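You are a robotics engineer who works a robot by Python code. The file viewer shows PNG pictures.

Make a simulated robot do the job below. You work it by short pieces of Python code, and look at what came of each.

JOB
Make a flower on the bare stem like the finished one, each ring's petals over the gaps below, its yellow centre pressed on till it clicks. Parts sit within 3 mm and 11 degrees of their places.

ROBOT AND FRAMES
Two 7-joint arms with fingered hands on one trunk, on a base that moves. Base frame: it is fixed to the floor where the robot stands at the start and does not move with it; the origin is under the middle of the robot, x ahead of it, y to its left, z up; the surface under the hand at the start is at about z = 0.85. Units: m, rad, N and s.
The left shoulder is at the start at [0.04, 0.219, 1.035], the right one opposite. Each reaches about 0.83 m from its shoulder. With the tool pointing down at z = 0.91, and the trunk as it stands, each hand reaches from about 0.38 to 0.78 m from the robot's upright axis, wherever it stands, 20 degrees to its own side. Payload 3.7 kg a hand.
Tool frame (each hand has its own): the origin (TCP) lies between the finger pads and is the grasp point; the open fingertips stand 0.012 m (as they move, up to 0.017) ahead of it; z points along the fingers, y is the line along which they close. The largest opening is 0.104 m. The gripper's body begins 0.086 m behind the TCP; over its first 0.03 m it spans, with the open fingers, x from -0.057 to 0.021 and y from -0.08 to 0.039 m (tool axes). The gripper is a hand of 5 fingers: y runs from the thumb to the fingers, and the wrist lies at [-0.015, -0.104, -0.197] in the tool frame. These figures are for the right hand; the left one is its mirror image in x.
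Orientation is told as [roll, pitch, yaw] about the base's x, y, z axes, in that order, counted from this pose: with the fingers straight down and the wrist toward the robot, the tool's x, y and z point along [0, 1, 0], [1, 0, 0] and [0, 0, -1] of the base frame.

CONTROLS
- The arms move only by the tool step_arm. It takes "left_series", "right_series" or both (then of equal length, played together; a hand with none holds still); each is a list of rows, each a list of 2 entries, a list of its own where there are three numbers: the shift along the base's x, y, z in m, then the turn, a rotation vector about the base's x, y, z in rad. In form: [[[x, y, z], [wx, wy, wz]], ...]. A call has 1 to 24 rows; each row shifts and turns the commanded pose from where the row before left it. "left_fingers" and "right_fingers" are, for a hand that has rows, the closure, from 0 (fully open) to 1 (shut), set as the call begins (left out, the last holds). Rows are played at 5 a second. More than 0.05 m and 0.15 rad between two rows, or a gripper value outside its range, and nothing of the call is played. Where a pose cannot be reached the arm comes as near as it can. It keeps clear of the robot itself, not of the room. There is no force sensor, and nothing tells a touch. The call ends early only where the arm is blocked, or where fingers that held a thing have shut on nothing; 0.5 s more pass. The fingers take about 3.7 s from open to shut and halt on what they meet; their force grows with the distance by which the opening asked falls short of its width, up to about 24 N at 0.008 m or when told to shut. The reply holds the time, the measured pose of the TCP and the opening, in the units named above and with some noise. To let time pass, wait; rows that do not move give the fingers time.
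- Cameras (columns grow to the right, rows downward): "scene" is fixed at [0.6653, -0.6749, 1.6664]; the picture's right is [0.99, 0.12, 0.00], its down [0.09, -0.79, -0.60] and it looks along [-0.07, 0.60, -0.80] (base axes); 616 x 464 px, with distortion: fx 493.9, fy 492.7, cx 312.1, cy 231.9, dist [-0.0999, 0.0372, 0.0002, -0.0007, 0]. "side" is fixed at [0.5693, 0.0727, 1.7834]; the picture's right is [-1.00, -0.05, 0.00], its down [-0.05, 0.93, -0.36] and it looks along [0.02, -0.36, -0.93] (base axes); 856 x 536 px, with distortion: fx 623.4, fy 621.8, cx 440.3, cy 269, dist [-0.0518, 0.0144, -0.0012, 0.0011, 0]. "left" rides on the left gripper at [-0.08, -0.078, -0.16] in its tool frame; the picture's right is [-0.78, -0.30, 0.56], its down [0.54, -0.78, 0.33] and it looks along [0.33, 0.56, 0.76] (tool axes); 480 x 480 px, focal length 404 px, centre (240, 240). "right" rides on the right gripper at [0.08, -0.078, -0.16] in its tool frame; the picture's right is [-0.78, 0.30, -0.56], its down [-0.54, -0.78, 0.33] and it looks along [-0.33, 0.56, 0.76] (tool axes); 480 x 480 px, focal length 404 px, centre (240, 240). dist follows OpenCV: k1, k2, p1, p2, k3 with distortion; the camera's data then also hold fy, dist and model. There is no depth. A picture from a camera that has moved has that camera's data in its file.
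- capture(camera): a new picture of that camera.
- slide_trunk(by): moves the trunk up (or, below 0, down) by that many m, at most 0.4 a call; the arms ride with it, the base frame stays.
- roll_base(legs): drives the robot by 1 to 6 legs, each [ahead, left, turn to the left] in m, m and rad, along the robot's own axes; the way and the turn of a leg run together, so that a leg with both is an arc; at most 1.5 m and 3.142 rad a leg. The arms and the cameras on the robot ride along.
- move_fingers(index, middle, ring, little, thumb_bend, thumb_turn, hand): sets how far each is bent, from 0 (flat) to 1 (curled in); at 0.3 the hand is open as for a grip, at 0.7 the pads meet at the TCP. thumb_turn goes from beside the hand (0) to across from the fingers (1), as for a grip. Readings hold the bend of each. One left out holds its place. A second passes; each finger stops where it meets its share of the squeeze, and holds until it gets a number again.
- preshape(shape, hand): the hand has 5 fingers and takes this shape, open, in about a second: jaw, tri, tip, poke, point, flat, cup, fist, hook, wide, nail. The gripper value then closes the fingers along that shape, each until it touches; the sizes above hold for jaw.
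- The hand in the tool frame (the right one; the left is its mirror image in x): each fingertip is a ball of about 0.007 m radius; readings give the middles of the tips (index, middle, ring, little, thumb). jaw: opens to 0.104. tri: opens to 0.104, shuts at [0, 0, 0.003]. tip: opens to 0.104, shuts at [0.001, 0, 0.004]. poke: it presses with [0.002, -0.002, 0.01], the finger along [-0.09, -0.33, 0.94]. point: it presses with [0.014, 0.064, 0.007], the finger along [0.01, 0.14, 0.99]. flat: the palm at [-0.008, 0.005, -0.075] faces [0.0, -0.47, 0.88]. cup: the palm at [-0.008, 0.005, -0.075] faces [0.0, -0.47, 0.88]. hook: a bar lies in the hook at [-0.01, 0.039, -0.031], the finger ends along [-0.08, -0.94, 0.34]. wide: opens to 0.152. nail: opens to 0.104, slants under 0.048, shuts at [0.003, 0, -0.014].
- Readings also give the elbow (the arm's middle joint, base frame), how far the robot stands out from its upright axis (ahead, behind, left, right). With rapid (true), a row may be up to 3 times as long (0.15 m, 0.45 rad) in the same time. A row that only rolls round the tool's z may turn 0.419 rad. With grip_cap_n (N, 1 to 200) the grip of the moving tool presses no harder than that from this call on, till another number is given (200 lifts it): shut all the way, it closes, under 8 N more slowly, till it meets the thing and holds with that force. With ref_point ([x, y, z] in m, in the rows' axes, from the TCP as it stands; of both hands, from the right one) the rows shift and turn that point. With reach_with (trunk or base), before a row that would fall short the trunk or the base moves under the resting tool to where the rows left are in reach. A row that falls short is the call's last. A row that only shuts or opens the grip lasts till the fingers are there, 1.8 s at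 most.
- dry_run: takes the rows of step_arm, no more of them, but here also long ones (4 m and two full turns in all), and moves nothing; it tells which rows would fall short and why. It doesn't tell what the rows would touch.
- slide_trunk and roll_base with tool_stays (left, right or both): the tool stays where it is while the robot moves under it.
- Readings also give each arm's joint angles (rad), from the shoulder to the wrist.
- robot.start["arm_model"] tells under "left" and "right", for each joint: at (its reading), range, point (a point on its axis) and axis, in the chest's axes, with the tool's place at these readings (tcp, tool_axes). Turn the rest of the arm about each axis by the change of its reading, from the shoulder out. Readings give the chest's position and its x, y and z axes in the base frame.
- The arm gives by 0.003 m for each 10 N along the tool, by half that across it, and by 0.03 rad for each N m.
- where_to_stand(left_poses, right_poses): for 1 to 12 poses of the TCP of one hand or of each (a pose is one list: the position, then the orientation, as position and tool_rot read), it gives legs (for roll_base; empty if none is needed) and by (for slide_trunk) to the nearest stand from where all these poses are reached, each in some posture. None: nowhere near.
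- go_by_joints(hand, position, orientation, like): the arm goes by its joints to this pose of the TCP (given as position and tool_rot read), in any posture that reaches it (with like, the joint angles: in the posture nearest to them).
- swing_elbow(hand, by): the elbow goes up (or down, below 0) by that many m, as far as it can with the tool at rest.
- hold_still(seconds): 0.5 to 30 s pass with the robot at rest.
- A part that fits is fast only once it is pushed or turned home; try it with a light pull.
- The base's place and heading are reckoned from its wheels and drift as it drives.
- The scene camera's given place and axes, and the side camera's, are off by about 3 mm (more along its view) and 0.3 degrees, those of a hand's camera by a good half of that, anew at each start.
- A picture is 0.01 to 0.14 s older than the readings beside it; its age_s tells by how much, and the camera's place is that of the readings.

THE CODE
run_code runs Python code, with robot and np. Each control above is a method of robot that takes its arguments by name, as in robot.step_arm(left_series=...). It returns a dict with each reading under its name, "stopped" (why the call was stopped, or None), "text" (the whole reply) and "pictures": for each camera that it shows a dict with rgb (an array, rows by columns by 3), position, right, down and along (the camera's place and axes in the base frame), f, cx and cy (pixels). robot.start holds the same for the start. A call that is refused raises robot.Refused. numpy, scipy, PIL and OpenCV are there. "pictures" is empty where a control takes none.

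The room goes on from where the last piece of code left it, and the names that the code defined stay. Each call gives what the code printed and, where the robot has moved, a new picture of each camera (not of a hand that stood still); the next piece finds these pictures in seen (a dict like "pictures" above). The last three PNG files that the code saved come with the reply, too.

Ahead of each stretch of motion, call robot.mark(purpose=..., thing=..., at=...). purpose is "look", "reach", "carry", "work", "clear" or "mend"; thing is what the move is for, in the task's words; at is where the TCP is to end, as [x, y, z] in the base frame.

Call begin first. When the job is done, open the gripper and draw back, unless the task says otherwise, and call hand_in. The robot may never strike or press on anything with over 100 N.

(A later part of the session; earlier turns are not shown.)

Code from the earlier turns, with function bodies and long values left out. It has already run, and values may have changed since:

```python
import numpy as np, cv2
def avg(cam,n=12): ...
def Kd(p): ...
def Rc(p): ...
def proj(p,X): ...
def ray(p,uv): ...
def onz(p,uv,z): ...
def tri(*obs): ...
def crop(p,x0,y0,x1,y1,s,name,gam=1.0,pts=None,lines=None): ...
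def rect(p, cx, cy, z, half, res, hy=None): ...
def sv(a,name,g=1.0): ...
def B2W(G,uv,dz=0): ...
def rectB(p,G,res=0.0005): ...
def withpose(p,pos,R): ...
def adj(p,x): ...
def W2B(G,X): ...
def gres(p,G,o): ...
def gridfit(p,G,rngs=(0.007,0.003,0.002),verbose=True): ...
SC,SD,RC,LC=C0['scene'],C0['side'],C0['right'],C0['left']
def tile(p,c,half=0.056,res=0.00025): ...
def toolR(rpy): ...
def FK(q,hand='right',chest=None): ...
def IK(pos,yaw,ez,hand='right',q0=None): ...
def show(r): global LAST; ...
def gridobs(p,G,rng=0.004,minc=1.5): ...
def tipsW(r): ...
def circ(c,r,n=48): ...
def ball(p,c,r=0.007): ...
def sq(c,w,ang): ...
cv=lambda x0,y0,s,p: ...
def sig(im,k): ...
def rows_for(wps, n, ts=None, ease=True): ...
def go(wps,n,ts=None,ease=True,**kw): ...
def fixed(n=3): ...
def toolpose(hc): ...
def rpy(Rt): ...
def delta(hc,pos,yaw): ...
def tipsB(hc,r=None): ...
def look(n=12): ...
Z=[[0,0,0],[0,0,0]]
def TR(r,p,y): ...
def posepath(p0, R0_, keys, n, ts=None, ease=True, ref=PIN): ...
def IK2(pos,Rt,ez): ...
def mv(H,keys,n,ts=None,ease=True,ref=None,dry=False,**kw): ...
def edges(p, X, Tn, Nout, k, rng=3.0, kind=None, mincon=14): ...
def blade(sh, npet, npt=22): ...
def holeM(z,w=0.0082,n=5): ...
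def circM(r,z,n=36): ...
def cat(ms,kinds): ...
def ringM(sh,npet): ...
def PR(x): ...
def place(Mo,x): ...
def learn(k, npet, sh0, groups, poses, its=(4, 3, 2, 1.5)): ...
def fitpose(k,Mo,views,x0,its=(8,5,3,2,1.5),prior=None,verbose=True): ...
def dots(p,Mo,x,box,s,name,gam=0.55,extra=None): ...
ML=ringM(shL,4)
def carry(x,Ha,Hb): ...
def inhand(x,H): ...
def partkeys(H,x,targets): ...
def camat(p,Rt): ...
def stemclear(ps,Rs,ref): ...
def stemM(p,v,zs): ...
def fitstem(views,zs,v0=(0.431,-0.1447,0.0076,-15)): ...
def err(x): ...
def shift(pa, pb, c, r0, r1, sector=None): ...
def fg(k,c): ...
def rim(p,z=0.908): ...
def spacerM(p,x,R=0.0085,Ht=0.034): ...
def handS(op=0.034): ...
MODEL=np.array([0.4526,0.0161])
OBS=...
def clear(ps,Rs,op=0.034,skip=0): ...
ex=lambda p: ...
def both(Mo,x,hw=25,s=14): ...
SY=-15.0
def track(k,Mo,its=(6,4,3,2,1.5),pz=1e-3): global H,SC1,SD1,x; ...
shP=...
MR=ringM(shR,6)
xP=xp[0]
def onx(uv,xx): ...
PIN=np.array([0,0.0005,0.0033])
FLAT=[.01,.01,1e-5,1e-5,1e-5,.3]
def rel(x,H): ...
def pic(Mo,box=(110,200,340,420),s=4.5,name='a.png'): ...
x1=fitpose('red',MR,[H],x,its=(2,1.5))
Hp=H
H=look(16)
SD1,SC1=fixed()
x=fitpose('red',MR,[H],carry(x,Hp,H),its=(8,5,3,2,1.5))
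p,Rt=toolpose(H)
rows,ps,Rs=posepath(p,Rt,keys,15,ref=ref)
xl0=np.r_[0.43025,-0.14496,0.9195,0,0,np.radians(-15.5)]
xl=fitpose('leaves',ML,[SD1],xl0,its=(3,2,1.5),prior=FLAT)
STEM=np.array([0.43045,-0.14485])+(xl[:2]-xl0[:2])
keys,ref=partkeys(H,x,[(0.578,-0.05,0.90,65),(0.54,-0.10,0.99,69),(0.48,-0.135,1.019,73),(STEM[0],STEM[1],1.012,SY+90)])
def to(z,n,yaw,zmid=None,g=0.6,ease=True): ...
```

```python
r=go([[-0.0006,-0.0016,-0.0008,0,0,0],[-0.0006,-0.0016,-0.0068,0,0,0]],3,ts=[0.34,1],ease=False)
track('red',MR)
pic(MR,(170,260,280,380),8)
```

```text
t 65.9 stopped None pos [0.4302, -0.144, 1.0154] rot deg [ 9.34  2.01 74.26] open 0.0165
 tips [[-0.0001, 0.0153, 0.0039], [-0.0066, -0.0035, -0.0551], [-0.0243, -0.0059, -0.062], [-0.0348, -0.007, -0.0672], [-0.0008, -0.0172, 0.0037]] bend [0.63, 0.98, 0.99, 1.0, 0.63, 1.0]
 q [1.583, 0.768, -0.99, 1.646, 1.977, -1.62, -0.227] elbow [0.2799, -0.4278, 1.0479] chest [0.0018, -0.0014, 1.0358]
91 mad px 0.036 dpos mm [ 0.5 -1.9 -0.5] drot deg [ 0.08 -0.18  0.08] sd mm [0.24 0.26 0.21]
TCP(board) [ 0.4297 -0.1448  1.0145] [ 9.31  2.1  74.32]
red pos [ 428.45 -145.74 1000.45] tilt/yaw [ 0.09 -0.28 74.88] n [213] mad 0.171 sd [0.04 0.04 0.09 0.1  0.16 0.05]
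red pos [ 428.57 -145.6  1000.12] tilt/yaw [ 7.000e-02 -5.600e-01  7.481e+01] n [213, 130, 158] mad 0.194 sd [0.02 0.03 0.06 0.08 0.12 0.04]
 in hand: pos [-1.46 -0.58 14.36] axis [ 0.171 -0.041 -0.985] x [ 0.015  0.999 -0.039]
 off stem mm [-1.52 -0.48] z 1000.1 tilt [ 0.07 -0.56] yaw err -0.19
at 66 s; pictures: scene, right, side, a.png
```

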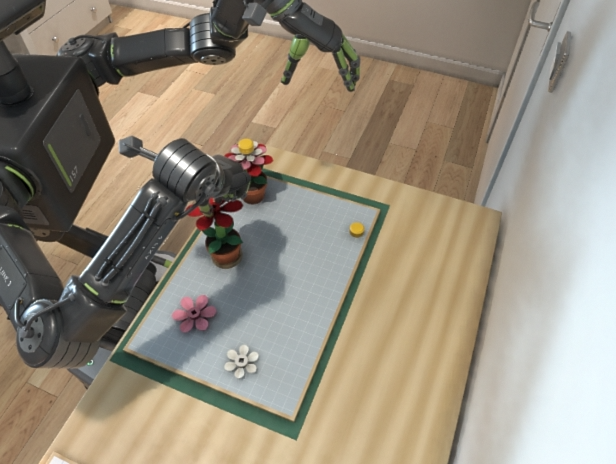

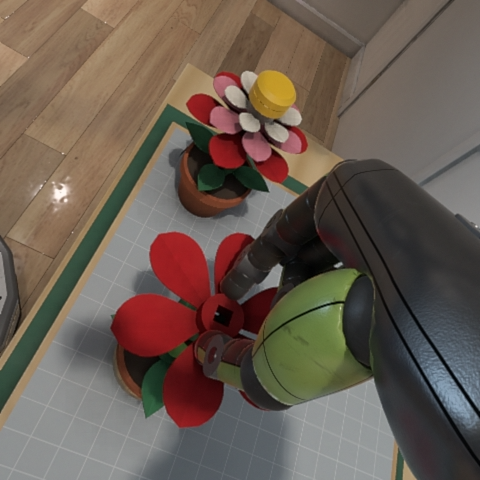

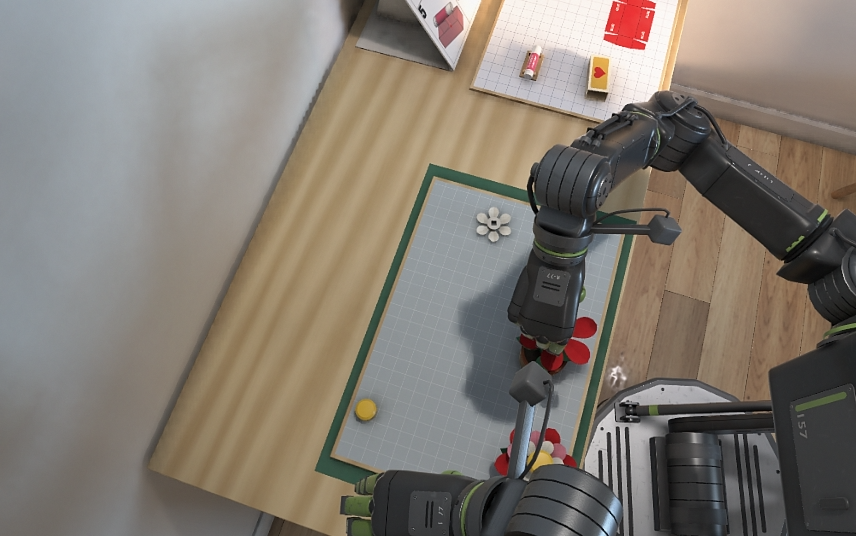

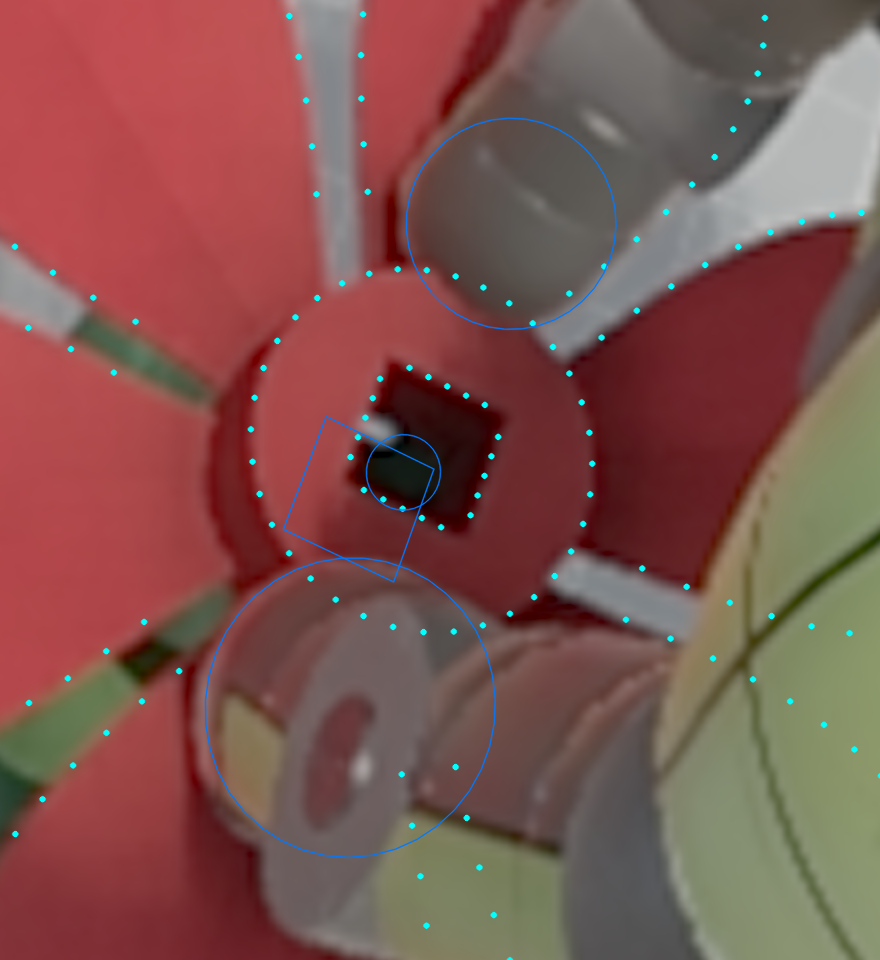

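```python
r=go([[0.0009,0.0004,-0.0015,0,0,0],[0.0009,0.0004,-0.0075,0,0,0]],4,ts=[0.25,1],ease=False)
track('red',MR);rel(x,H)
pic(MR,(170,260,280,380),8)
```

```text
t 66.9 stopped None pos [0.4315, -0.1423, 1.0084] rot deg [ 9.4   2.12 74.37] open 0.0165
 tips [[-0.0001, 0.0153, 0.0039], [-0.0066, -0.0035, -0.0551], [-0.0243, -0.0059, -0.062], [-0.0348, -0.007, -0.0672], [-0.0008, -0.0172, 0.0037]] bend [0.63, 0.98, 0.99, 1.0, 0.63, 1.0]
 q [1.567, 0.77, -0.993, 1.658, 1.969, -1.607, -0.229] elbow [0.277, -0.4309, 1.0448] chest [0.0018, -0.0015, 1.0358]
93 mad px 0.039 dpos mm [ 1.7 -1.2 -1.2] drot deg [ 0.07 -0.1  -0.01] sd mm [0.22 0.24 0.19]
TCP(board) [ 0.4306 -0.1435  1.0068] [ 9.36  2.14 74.3 ]
red pos [ 429.56 -144.62  992.74] tilt/yaw [-0.46 -0.91 75.41] n [208] mad 0.169 sd [0.04 0.04 0.1  0.1  0.18 0.05]
red pos [ 429.69 -144.53  992.49] tilt/yaw [-0.44 -1.17 75.4 ] n [207, 134, 153] mad 0.183 sd [0.02 0.03 0.06 0.09 0.13 0.04]
 in hand: pos [-1.75 -0.69 14.26] axis [ 0.184 -0.036 -0.982] x [ 0.025  0.999 -0.032]
 off stem mm [-0.4   0.59] z 992.5 tilt [-0.44 -1.17] yaw err 0.4
 index/thumb/pinch in part frame mm [[16.3, -0.6, 9.9], [-16.1, -0.7, 11.1], [1.6, -0.3, 11.0]]
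at 67 s; pictures: scene, right, side, a.png
```

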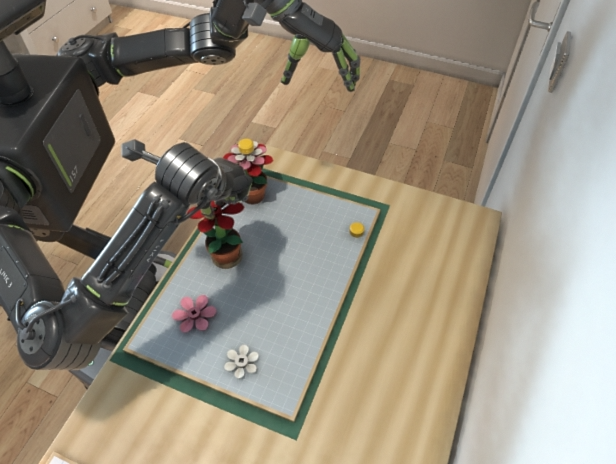

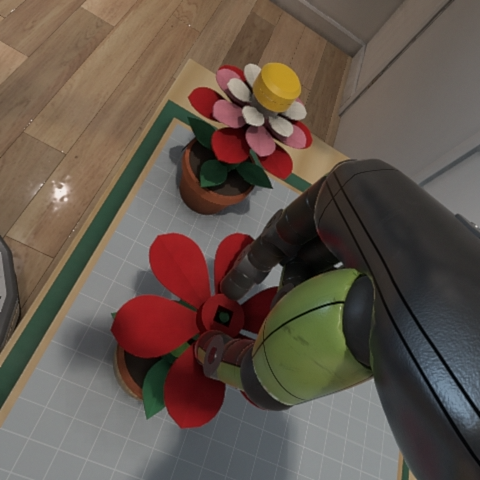

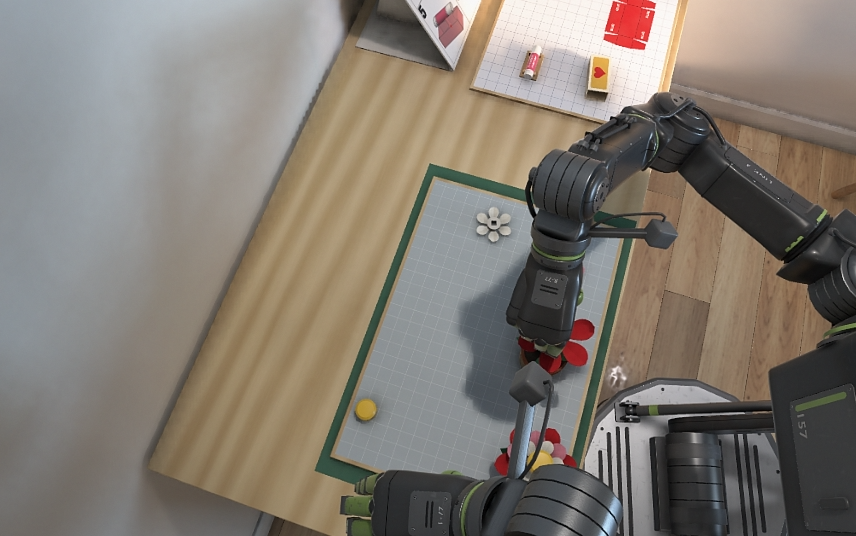

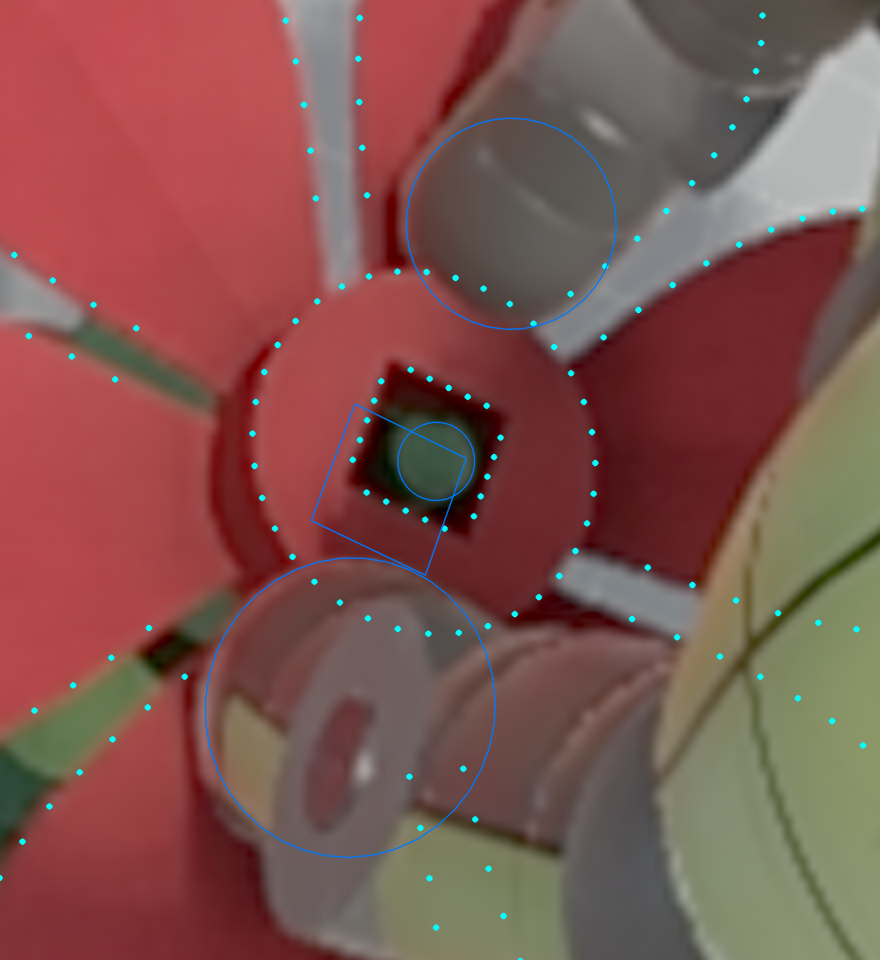

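```python
r=go([[0.0002,-0.0003,-0.0272,0,0,0]],5)
track('red',MR);rel(x,H)
pic(MR)
H22=H
OBS['red']=(STEM,0.052,0.964,0.9725)
p,Rt=toolpose(H);c0=p+Rt@PIN;print(c0)
Rg=TR(8,0,14.4)
keys=[(c0+[0.001,0,0.03],Rt),((0.436,-0.165,1.022),TR(9,1,66)),((0.425,-0.23,1.005),TR(9,0,45)),((0.405,-0.275,0.94),TR(8,0,20)),((xP[0],xP[1],0.881),Rg)]
ps,Rs=mv(H,keys,16,dry=True);clear(ps,Rs,0.028,skip=3)
```

```text
t 68.2 stopped None pos [0.4314, -0.1427, 0.9829] rot deg [ 9.45  2.06 74.2 ] open 0.0154
 tips [[-0.0001, 0.0153, 0.0039], [-0.0077, -0.0039, -0.0543], [-0.0252, -0.0059, -0.0607], [-0.0361, -0.007, -0.0659], [0.0014, -0.0165, 0.0027]] bend [0.63, 0.97, 0.99, 1.0, 0.64, 1.0]
 q [1.506, 0.794, -0.998, 1.7, 1.941, -1.564, -0.248] elbow [0.2741, -0.433, 1.0328] chest [0.0019, -0.0014, 1.0358]
92 mad px 0.039 dpos mm [-0.2 -1.8 -2.9] drot deg [ 0.08 -0.04  0.02] sd mm [0.21 0.19 0.18]
TCP(board) [ 0.431  -0.1441  0.9809] [ 9.36  2.11 74.29]
red pos [ 429.46 -144.82  966.67] tilt/yaw [ 7.000e-02 -3.300e-01  7.331e+01] n [188] mad 0.207 sd [0.04 0.04 0.12 0.13 0.2  0.05]
red pos [ 429.57 -144.63  966.15] tilt/yaw [ 0.25 -0.17 73.32] n [188, 113, 153] mad 0.223 sd [0.03 0.03 0.08 0.1  0.14 0.04]
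 in hand: pos [-1.23 -0.37 14.82] axis [ 0.164 -0.042 -0.986] x [-0.01   0.999 -0.044]
 off stem mm [-0.52  0.48] z 966.1 tilt [ 0.25 -0.17] yaw err -1.68
 index/thumb/pinch in part frame mm [[16.1, -0.4, 10.3], [-15.6, 0.3, 13.1], [1.4, -0.7, 11.5]]
[ 0.43055573 -0.14355633  0.97767603]
max row 0.0237 0.138
   stem midDIP step 0 gap 0.006
   leaves index step 0 gap 0.04
   spacer thumb step 0 gap 0.013
   red index step 0 gap -0.003
every row is in reach
right fingertips at the last pose, as now bent (base frame): [[0.416, -0.277, 0.881], [0.403, -0.297, 0.937], [0.405, -0.315, 0.941], [0.407, -0.327, 0.945], [0.385, -0.284, 0.882]]
   stem index step 14 gap 0.006
   spacer index step 0 gap 0.037
   red index step 0 gap 0.028
at 68 s; pictures: scene, right, side, a.png
```

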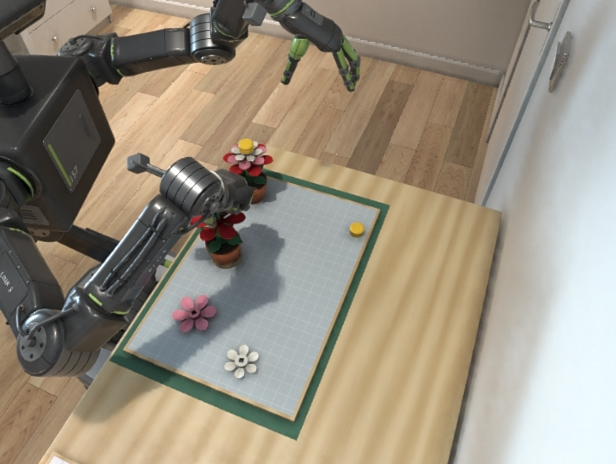

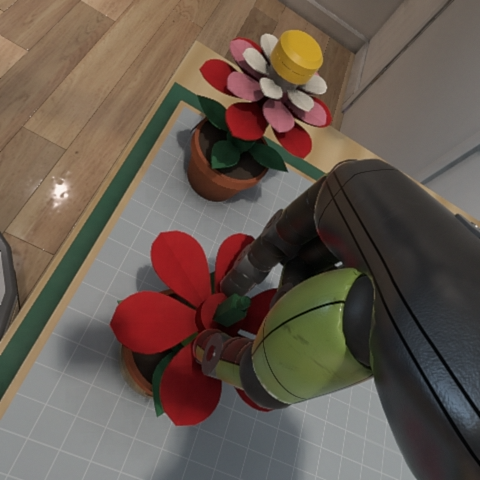

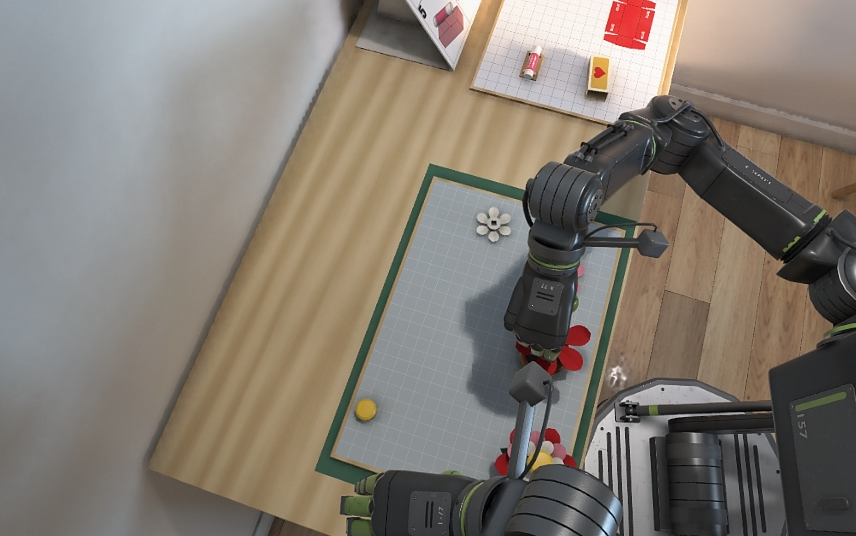

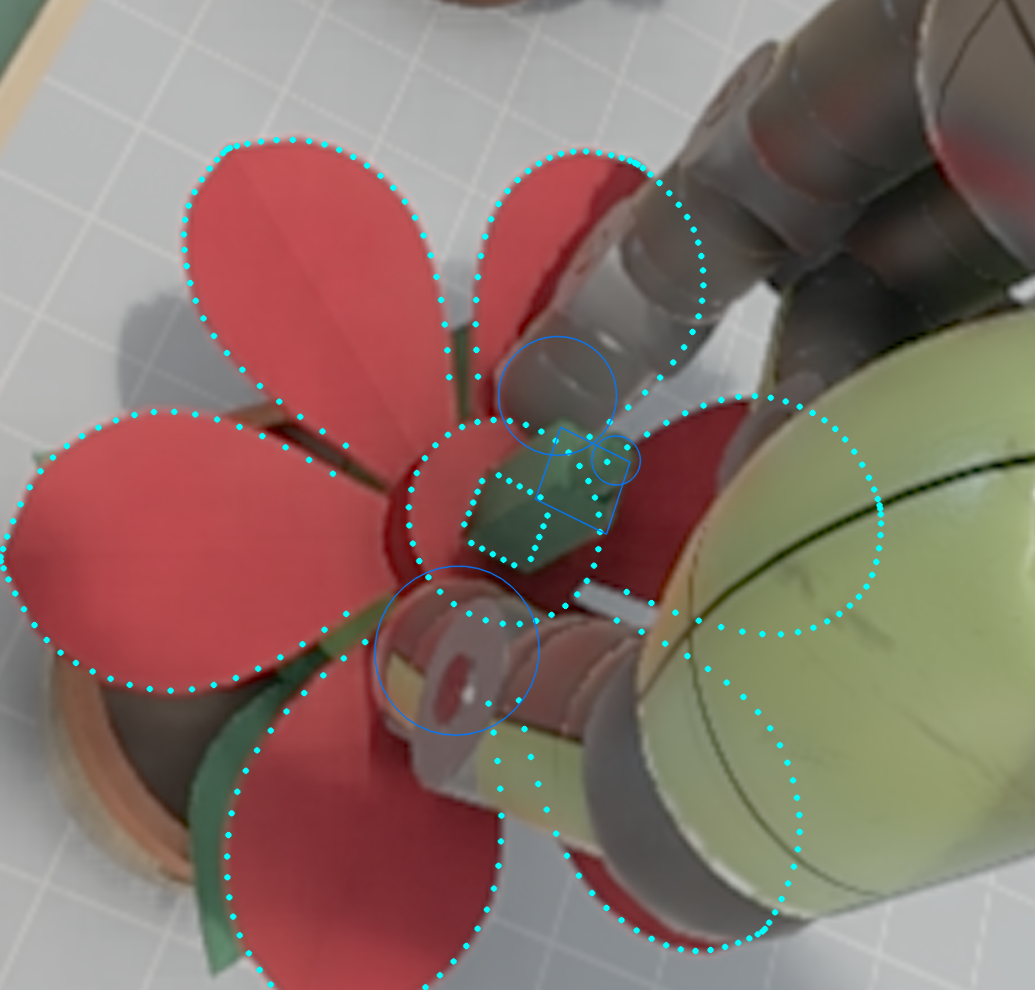

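```python
robot.mark(purpose='clear',thing='red petal ring',at=[0.431,-0.143,0.983])
r=robot.step_arm(right_series=[Z],right_fingers=0.75);show(r)
assert r['right_opening']>0.021
robot.mark(purpose='reach',thing='pink petal ring',at=[0.402,-0.281,0.873])
keys=[(c0+[0.001,0,0.034],Rt),((0.438,-0.165,1.027),TR(9,1,66)),((0.425,-0.23,1.008),TR(9,0,45)),((0.405,-0.275,0.94),TR(8,0,20)),((xP[0],xP[1],0.881),Rg)]
mv(H,keys,16)
H=look(16);SD1,SC1=fixed()
xRs=fitpose('red',MR,[SD1,SC1],np.r_[STEM,0.9645,0,0,np.radians(74)],its=(3,2,1.5))
shP,xp=learn('pink',6,shP,[[H,SD,SC,RC]],[[401.14,-281.85,134.4]],its=(3,2,1.5));MP=ringM(shP,6);xP=xp[0]
x=fitpose('pink',MP,[H],xP,its=(3,2,1.5),prior=FLAT)
def rel(x,H):
    p,Rt=toolpose(H);T=np.vstack([tipsB(H)[[0,4]],p+Rt@PIN]);z=PR(x)[:,2];a=Rt[:,1]-z*(Rt[:,1]@z);a/=np.linalg.norm(a);B=np.c_[a,np.cross(z,a),z]
    print(' index/thumb/pinch (along,left,up) mm',(((T-x[:3])@B)*1000).round(1).tolist(),'pinch-hub world',((T[2]-x[:3])*1000).round(1))
rel(x,H);pic(MP)
```

```text
t 69.5 stopped None pos [0.4312, -0.1428, 0.983] rot deg [ 9.4   2.01 74.2 ] open 0.0236
 tips [[0.0002, 0.0213, 0.0036], [-0.0087, -0.0035, -0.0494], [-0.0253, -0.0071, -0.0562], [-0.0372, -0.0079, -0.0637], [0.0011, -0.0215, 0.0035]] bend [0.58, 0.95, 0.96, 0.97, 0.61, 1.0]
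 q [1.506, 0.796, -0.998, 1.7, 1.941, -1.566, -0.248] elbow [0.2741, -0.433, 1.0328] chest [0.0018, -0.0014, 1.0358]
max row 0.0246 0.138
t 73.1 stopped None pos [0.4031, -0.2812, 0.8865] rot deg [ 7.85  0.23 14.61] open 0.0227
 tips [[-0.0001, 0.0199, 0.0053], [-0.0092, -0.0042, -0.0475], [-0.0252, -0.0066, -0.0546], [-0.0373, -0.008, -0.0616], [-0.0003, -0.0205, 0.0027]] bend [0.59, 0.93, 0.95, 0.97, 0.61, 1.0]
 q [1.272, 1.471, -1.084, 2.239, 1.443, -1.119, 0.592] elbow [0.0879, -0.5332, 1.0323] chest [0.0021, -0.0022, 1.0356]
192 mad px 0.027 dpos mm [-0.5 -2.1 -1.8] drot deg [-0.03  0.01 -0.07] sd mm [0.03 0.07 0.06]
TCP(board) [ 0.4018 -0.2825  0.885 ] [ 8.01  0.28 14.68]
red pos [ 429.96 -144.81  964.71] tilt/yaw [-5.000e-02 -5.000e-02  7.392e+01] n [245, 270] mad 0.113 sd [0.04 0.03 0.07 0.11 0.12 0.05]
pink shape [40.57  3.46  7.64 10.43 11.12  9.71  6.97  3.36  2.28  5.98  7.91  8.12
  8.13] poses [ 401.1  -281.78  134.43] mad 0.12000312967049132 [216, 292, 267, 23]
pink pos [ 401.08 -281.76  858.  ] tilt/yaw [  0.    -0.   134.41] n [216] mad 0.176 sd [0.02 0.02 0.01 0.   0.   0.04]
 index/thumb/pinch (along,left,up) mm [[20.3, -0.3, 21.7], [-20.1, -0.8, 24.4], [0.9, -0.4, 23.8]] pinch-hub world [ 1.  -0.2 23.8]
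at 73 s; pictures: scene, right, side, a.png
```

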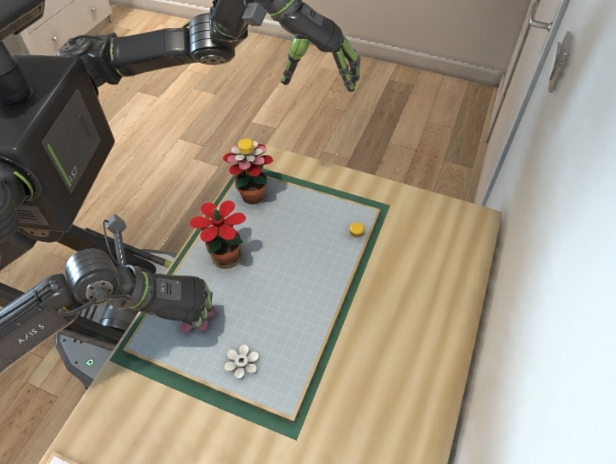

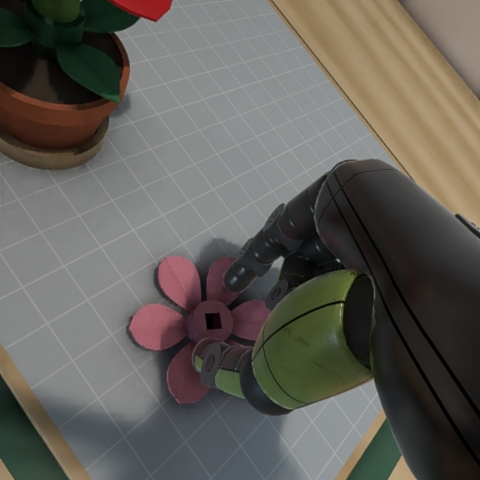

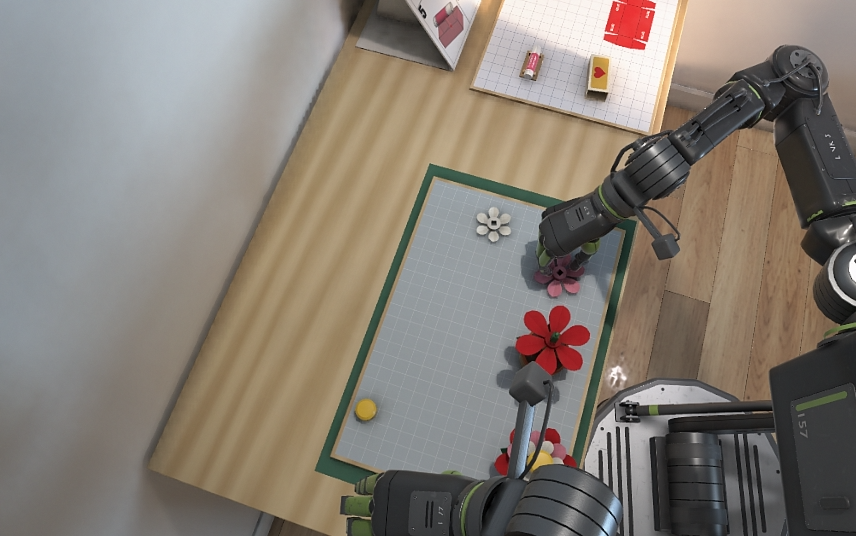

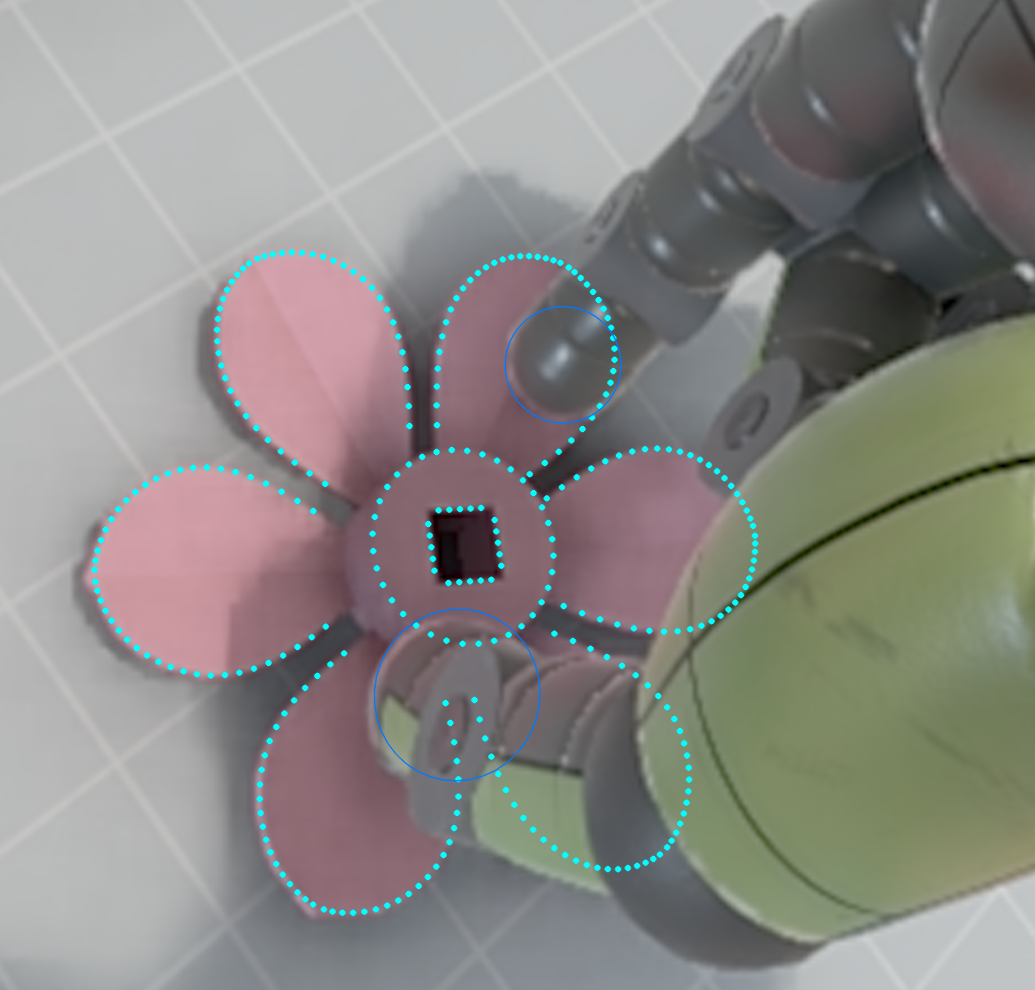

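```python
H23=H
r=go([[-0.0006,0.0001,-0.014,0,0,0]],4)
H=look(16);SD1,SC1=fixed();x=fitpose('pink',MP,[H,SD1,SC1],xP,its=(4,3,2,1.5));rel(x,H)
pic(MP)
```

```text
t 74.4 stopped None pos [0.4016, -0.2803, 0.8752] rot deg [ 7.85  0.17 14.61] open 0.0278
 tips [[0.0005, 0.0183, 0.0038], [-0.0092, -0.0042, -0.0475], [-0.0252, -0.0066, -0.0546], [-0.0373, -0.008, -0.0616], [-0.0001, -0.0214, 0.0013]] bend [0.6, 0.93, 0.95, 0.97, 0.59, 1.0]
 q [1.243, 1.48, -1.101, 2.248, 1.412, -1.08, 0.599] elbow [0.0858, -0.5342, 1.0327] chest [0.0015, -0.0013, 1.0362]
186 mad px 0.029 dpos mm [-1.3 -3.2 -0.3] drot deg [-0.12  0.04  0.03] sd mm [0.03 0.06 0.06]
TCP(board) [ 0.401  -0.2821  0.8729] [ 7.99  0.19 14.66]
pink pos [ 401.09 -281.55  858.17] tilt/yaw [  0.49  -1.27 135.3 ] n [201, 179, 45] mad 0.175 sd [0.04 0.03 0.07 0.16 0.18 0.05]
 index/thumb/pinch (along,left,up) mm [[18.3, 0.5, 10.6], [-21.3, -0.4, 14.1], [0.5, -0.1, 11.5]] pinch-hub world [ 0.3 -0.  11.5]
at 75 s; pictures: scene, right, side, a.png
```

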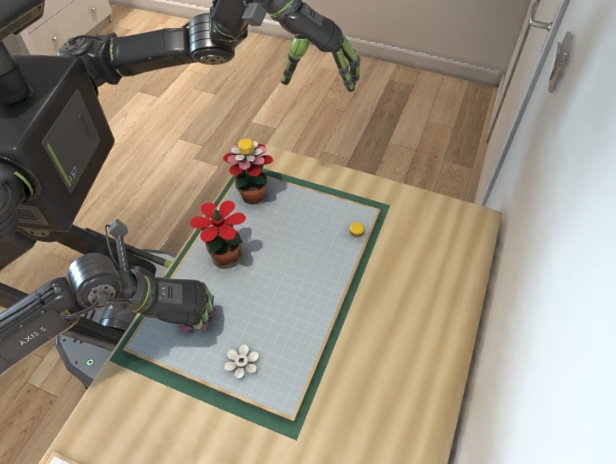

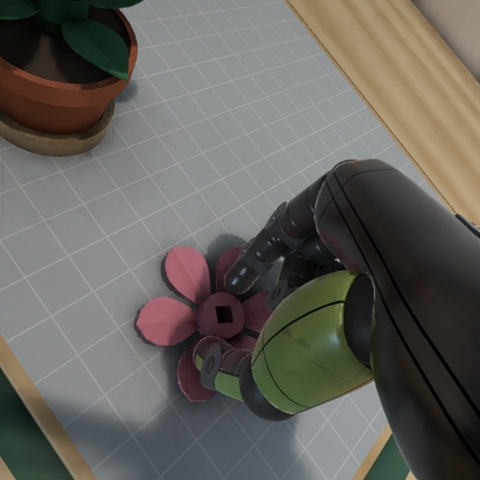

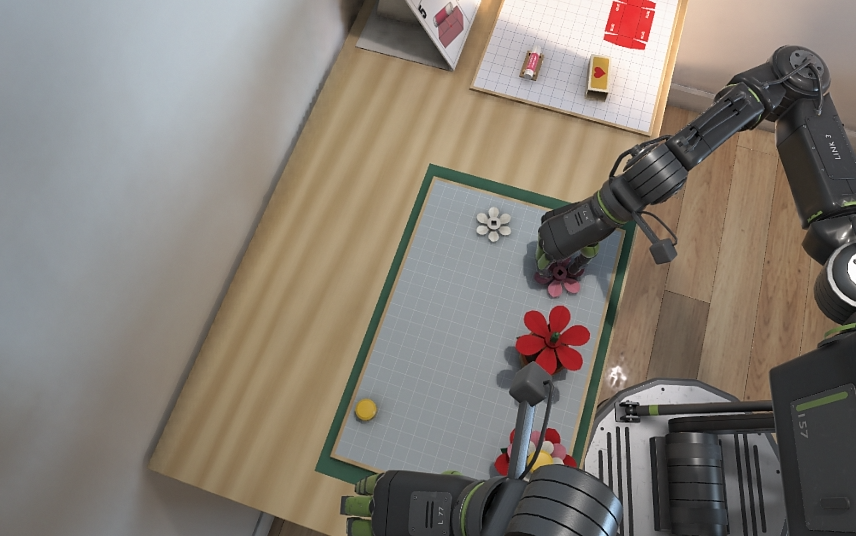

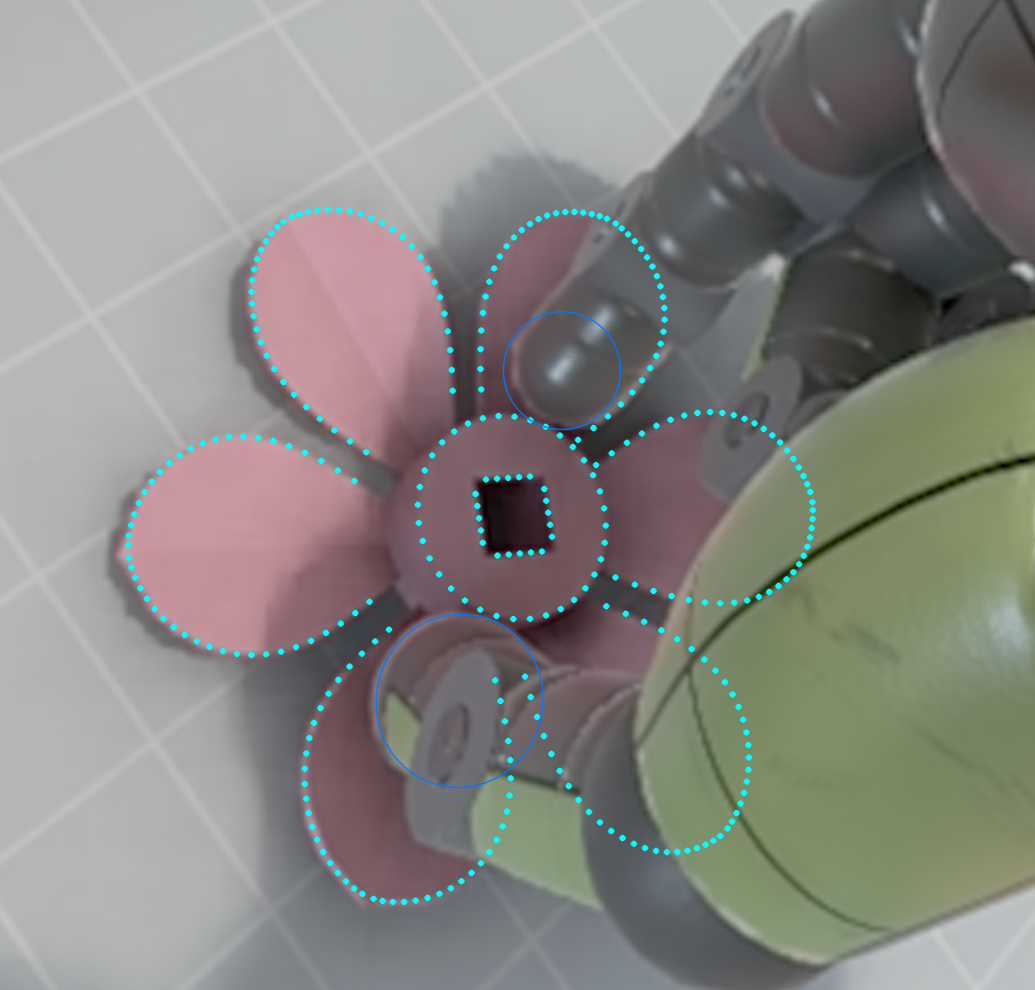

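```python
H24=H
r=robot.step_arm(right_series=[[[0.0003,0,-0.0007],[0,0,0]],Z,Z,Z],right_fingers=1.0,grip_cap_n=5);show(r)
H=look(16);SD1,SC1=fixed();x=fitpose('pink',MP,[H,SD1,SC1],x,its=(6,4,3,2,1.5));rel(x,H);inhand(x,H)
pic(MP);crop(H,185,255,285,385,8,'b.png',0.45);
```

```text
t 75.8 stopped None pos [0.4016, -0.2804, 0.874] rot deg [ 8.02  0.   14.61] open 0.0246
 tips [[-0.0003, 0.0171, 0.0035], [-0.0077, -0.0026, -0.0555], [-0.0257, -0.0067, -0.063], [-0.037, -0.007, -0.0678], [0.0001, -0.0165, 0.002]] bend [0.63, 0.98, 1.0, 1.0, 0.61, 1.0]
 q [1.239, 1.48, -1.103, 2.248, 1.408, -1.075, 0.599] elbow [0.0858, -0.5342, 1.0327] chest [0.0016, -0.0012, 1.0362]
185 mad px 0.029 dpos mm [-0.3 -1.7 -1. ] drot deg [-0.05  0.   -0.07] sd mm [0.03 0.06 0.06]
TCP(board) [ 0.4011 -0.2821  0.8717] [ 7.99  0.15 14.67]
pink pos [ 400.91 -281.34  858.19] tilt/yaw [  0.22  -1.31 136.53] n [203, 168, 67] mad 0.18 sd [0.04 0.03 0.08 0.16 0.15 0.05]
 index/thumb/pinch (along,left,up) mm [[17.3, -0.6, 9.6], [-16.3, -0.4, 12.0], [0.7, -0.4, 10.3]] pinch-hub world [ 0.5 -0.2 10.3]
 in hand: pos [-1.1   0.05 13.54] axis [ 0.141 -0.026 -0.99 ] x [ 0.839 -0.528  0.133]
at 76 s; pictures: scene, right, side, a.png, b.png
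```

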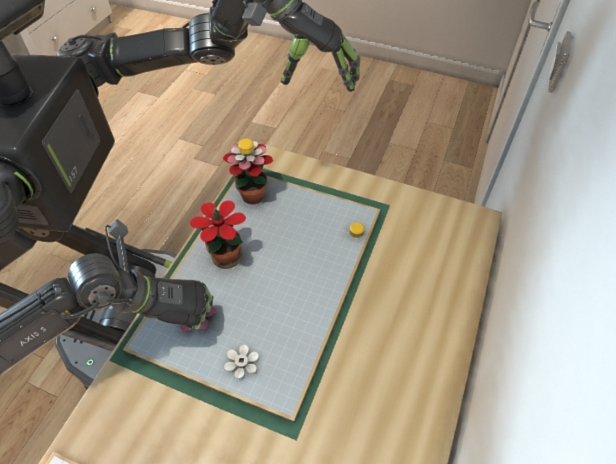

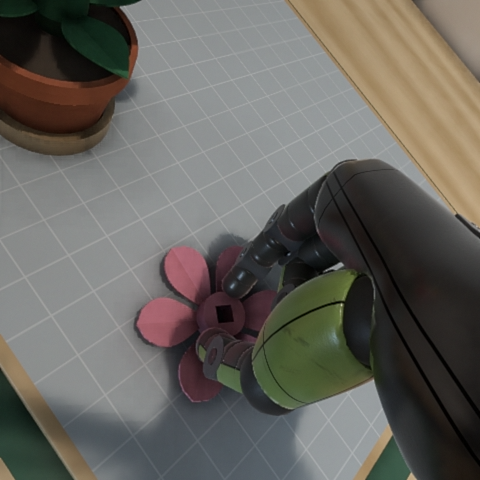

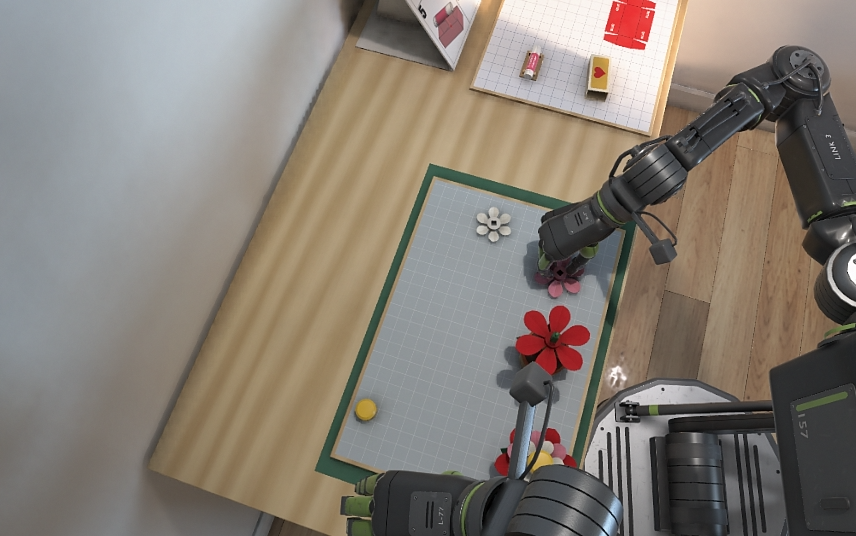

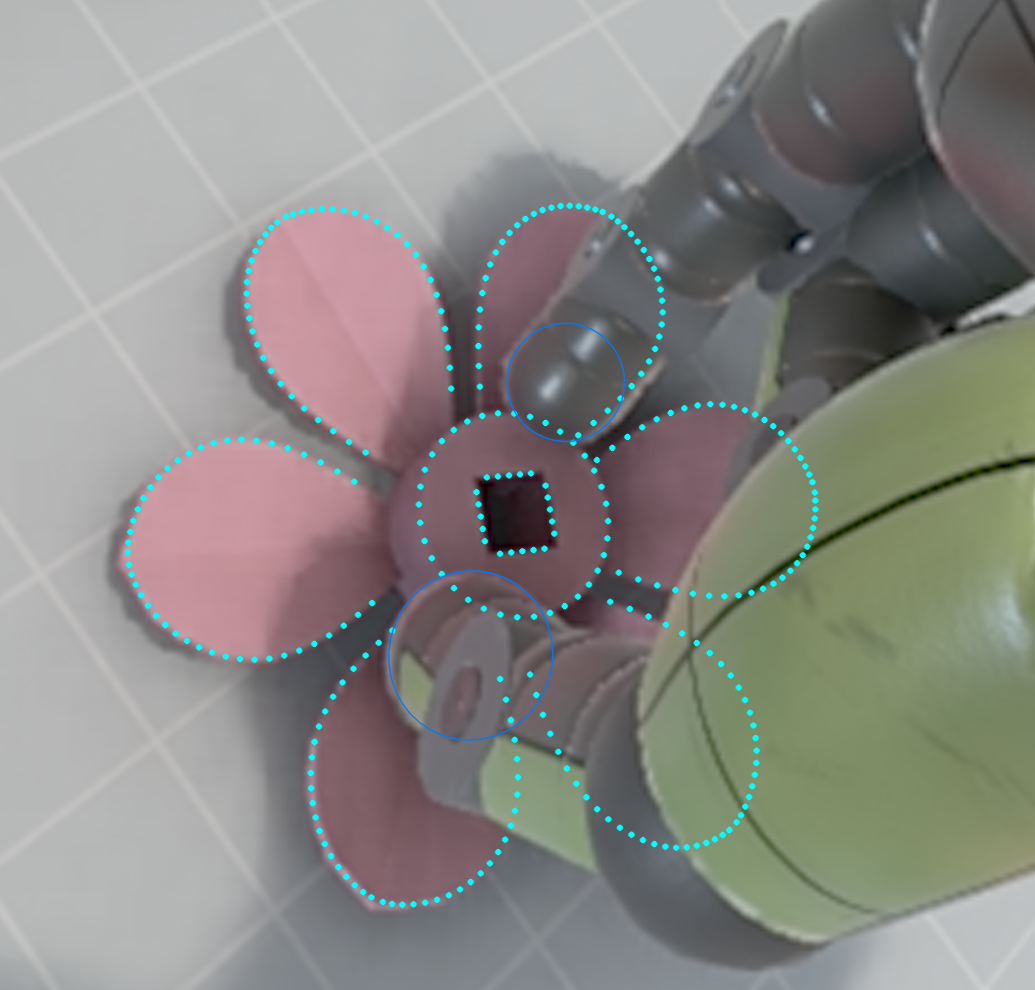

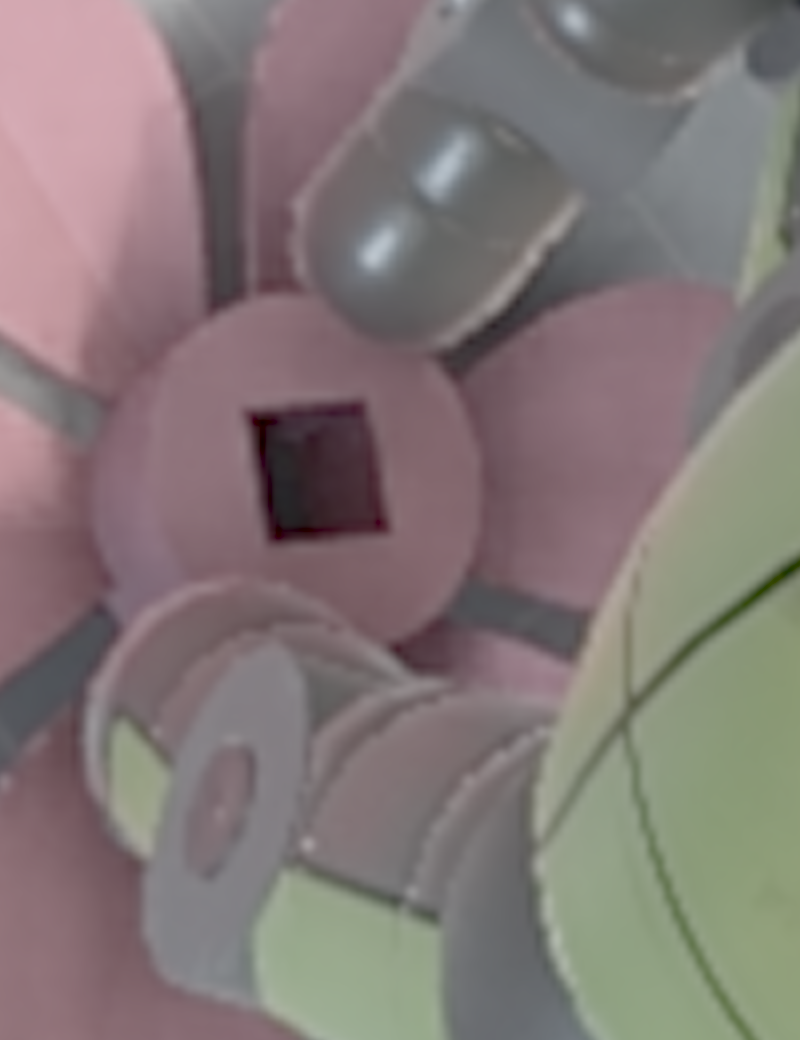

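```python
H25=H;x25=x.copy()
robot.mark(purpose='carry',thing='pink petal ring',at=[0.431,-0.145,0.991])
r=robot.step_arm(right_series=[[[0,0,z],[0,0,0]] for z in (0.002,0.002,0.003,0.004,0.004)]);show(r)
Hp=H;H=look(16);SD1,SC1=fixed()
x=fitpose('pink',MP,[H],carry(x,Hp,H),its=(10,8,5,3,2,1.5));x=fitpose('pink',MP,[H,SD1,SC1],x,its=(2,1.5));rel(x,H);inhand(x,H)
pic(MP);crop(H,185,255,285,385,8,'b.png',0.45);
```

```text
t 77.5 stopped stopped in row 5 (right hand): the held thing left the tool; the commanded pose is now the measured one pos [0.4031, -0.2809, 0.8857] rot deg [ 8.02  0.17 14.67] open 0.0079
 tips [[0.0014, 0.011, 0.0036], [-0.0087, -0.0036, -0.0462], [-0.0252, -0.0066, -0.0553], [-0.0362, -0.0085, -0.0622], [0.0004, -0.0136, 0.0032]] bend [0.66, 0.93, 0.95, 0.96, 0.66, 1.0]
 q [1.264, 1.47, -1.079, 2.238, 1.44, -1.115, 0.592] elbow [0.0919, -0.5326, 1.0316] chest [0.002, -0.0015, 1.0361]
193 mad px 0.028 dpos mm [-0.3 -3.3 -1.2] drot deg [ 0.01  0.02 -0.03] sd mm [0.03 0.07 0.06]
TCP(board) [ 0.4022 -0.2824  0.8836] [ 8.    0.26 14.69]
pink pos [ 398.98 -281.71  859.8 ] tilt/yaw [-5.4000e-01 -1.3000e-01  1.4046e+02] n [204] mad 0.212 sd [0.1  0.05 0.2  0.25 0.18 0.07]
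pink pos [ 399.81 -281.77  858.2 ] tilt/yaw [  0.15  -0.29 140.93] n [202, 184, 64] mad 0.162 sd [0.04 0.03 0.06 0.15 0.13 0.05]
 index/thumb/pinch (along,left,up) mm [[13.3, 0.7, 21.9], [-11.3, -0.4, 22.4], [2.8, -0.8, 22.1]] pinch-hub world [ 2.8 -0.1 22.1]
 in hand: pos [-2.29 -2.07 25.35] axis [ 0.138 -0.01  -0.99 ] x [ 0.798 -0.591  0.117]
at 78 s; pictures: scene, right, side, a.png, b.png
```

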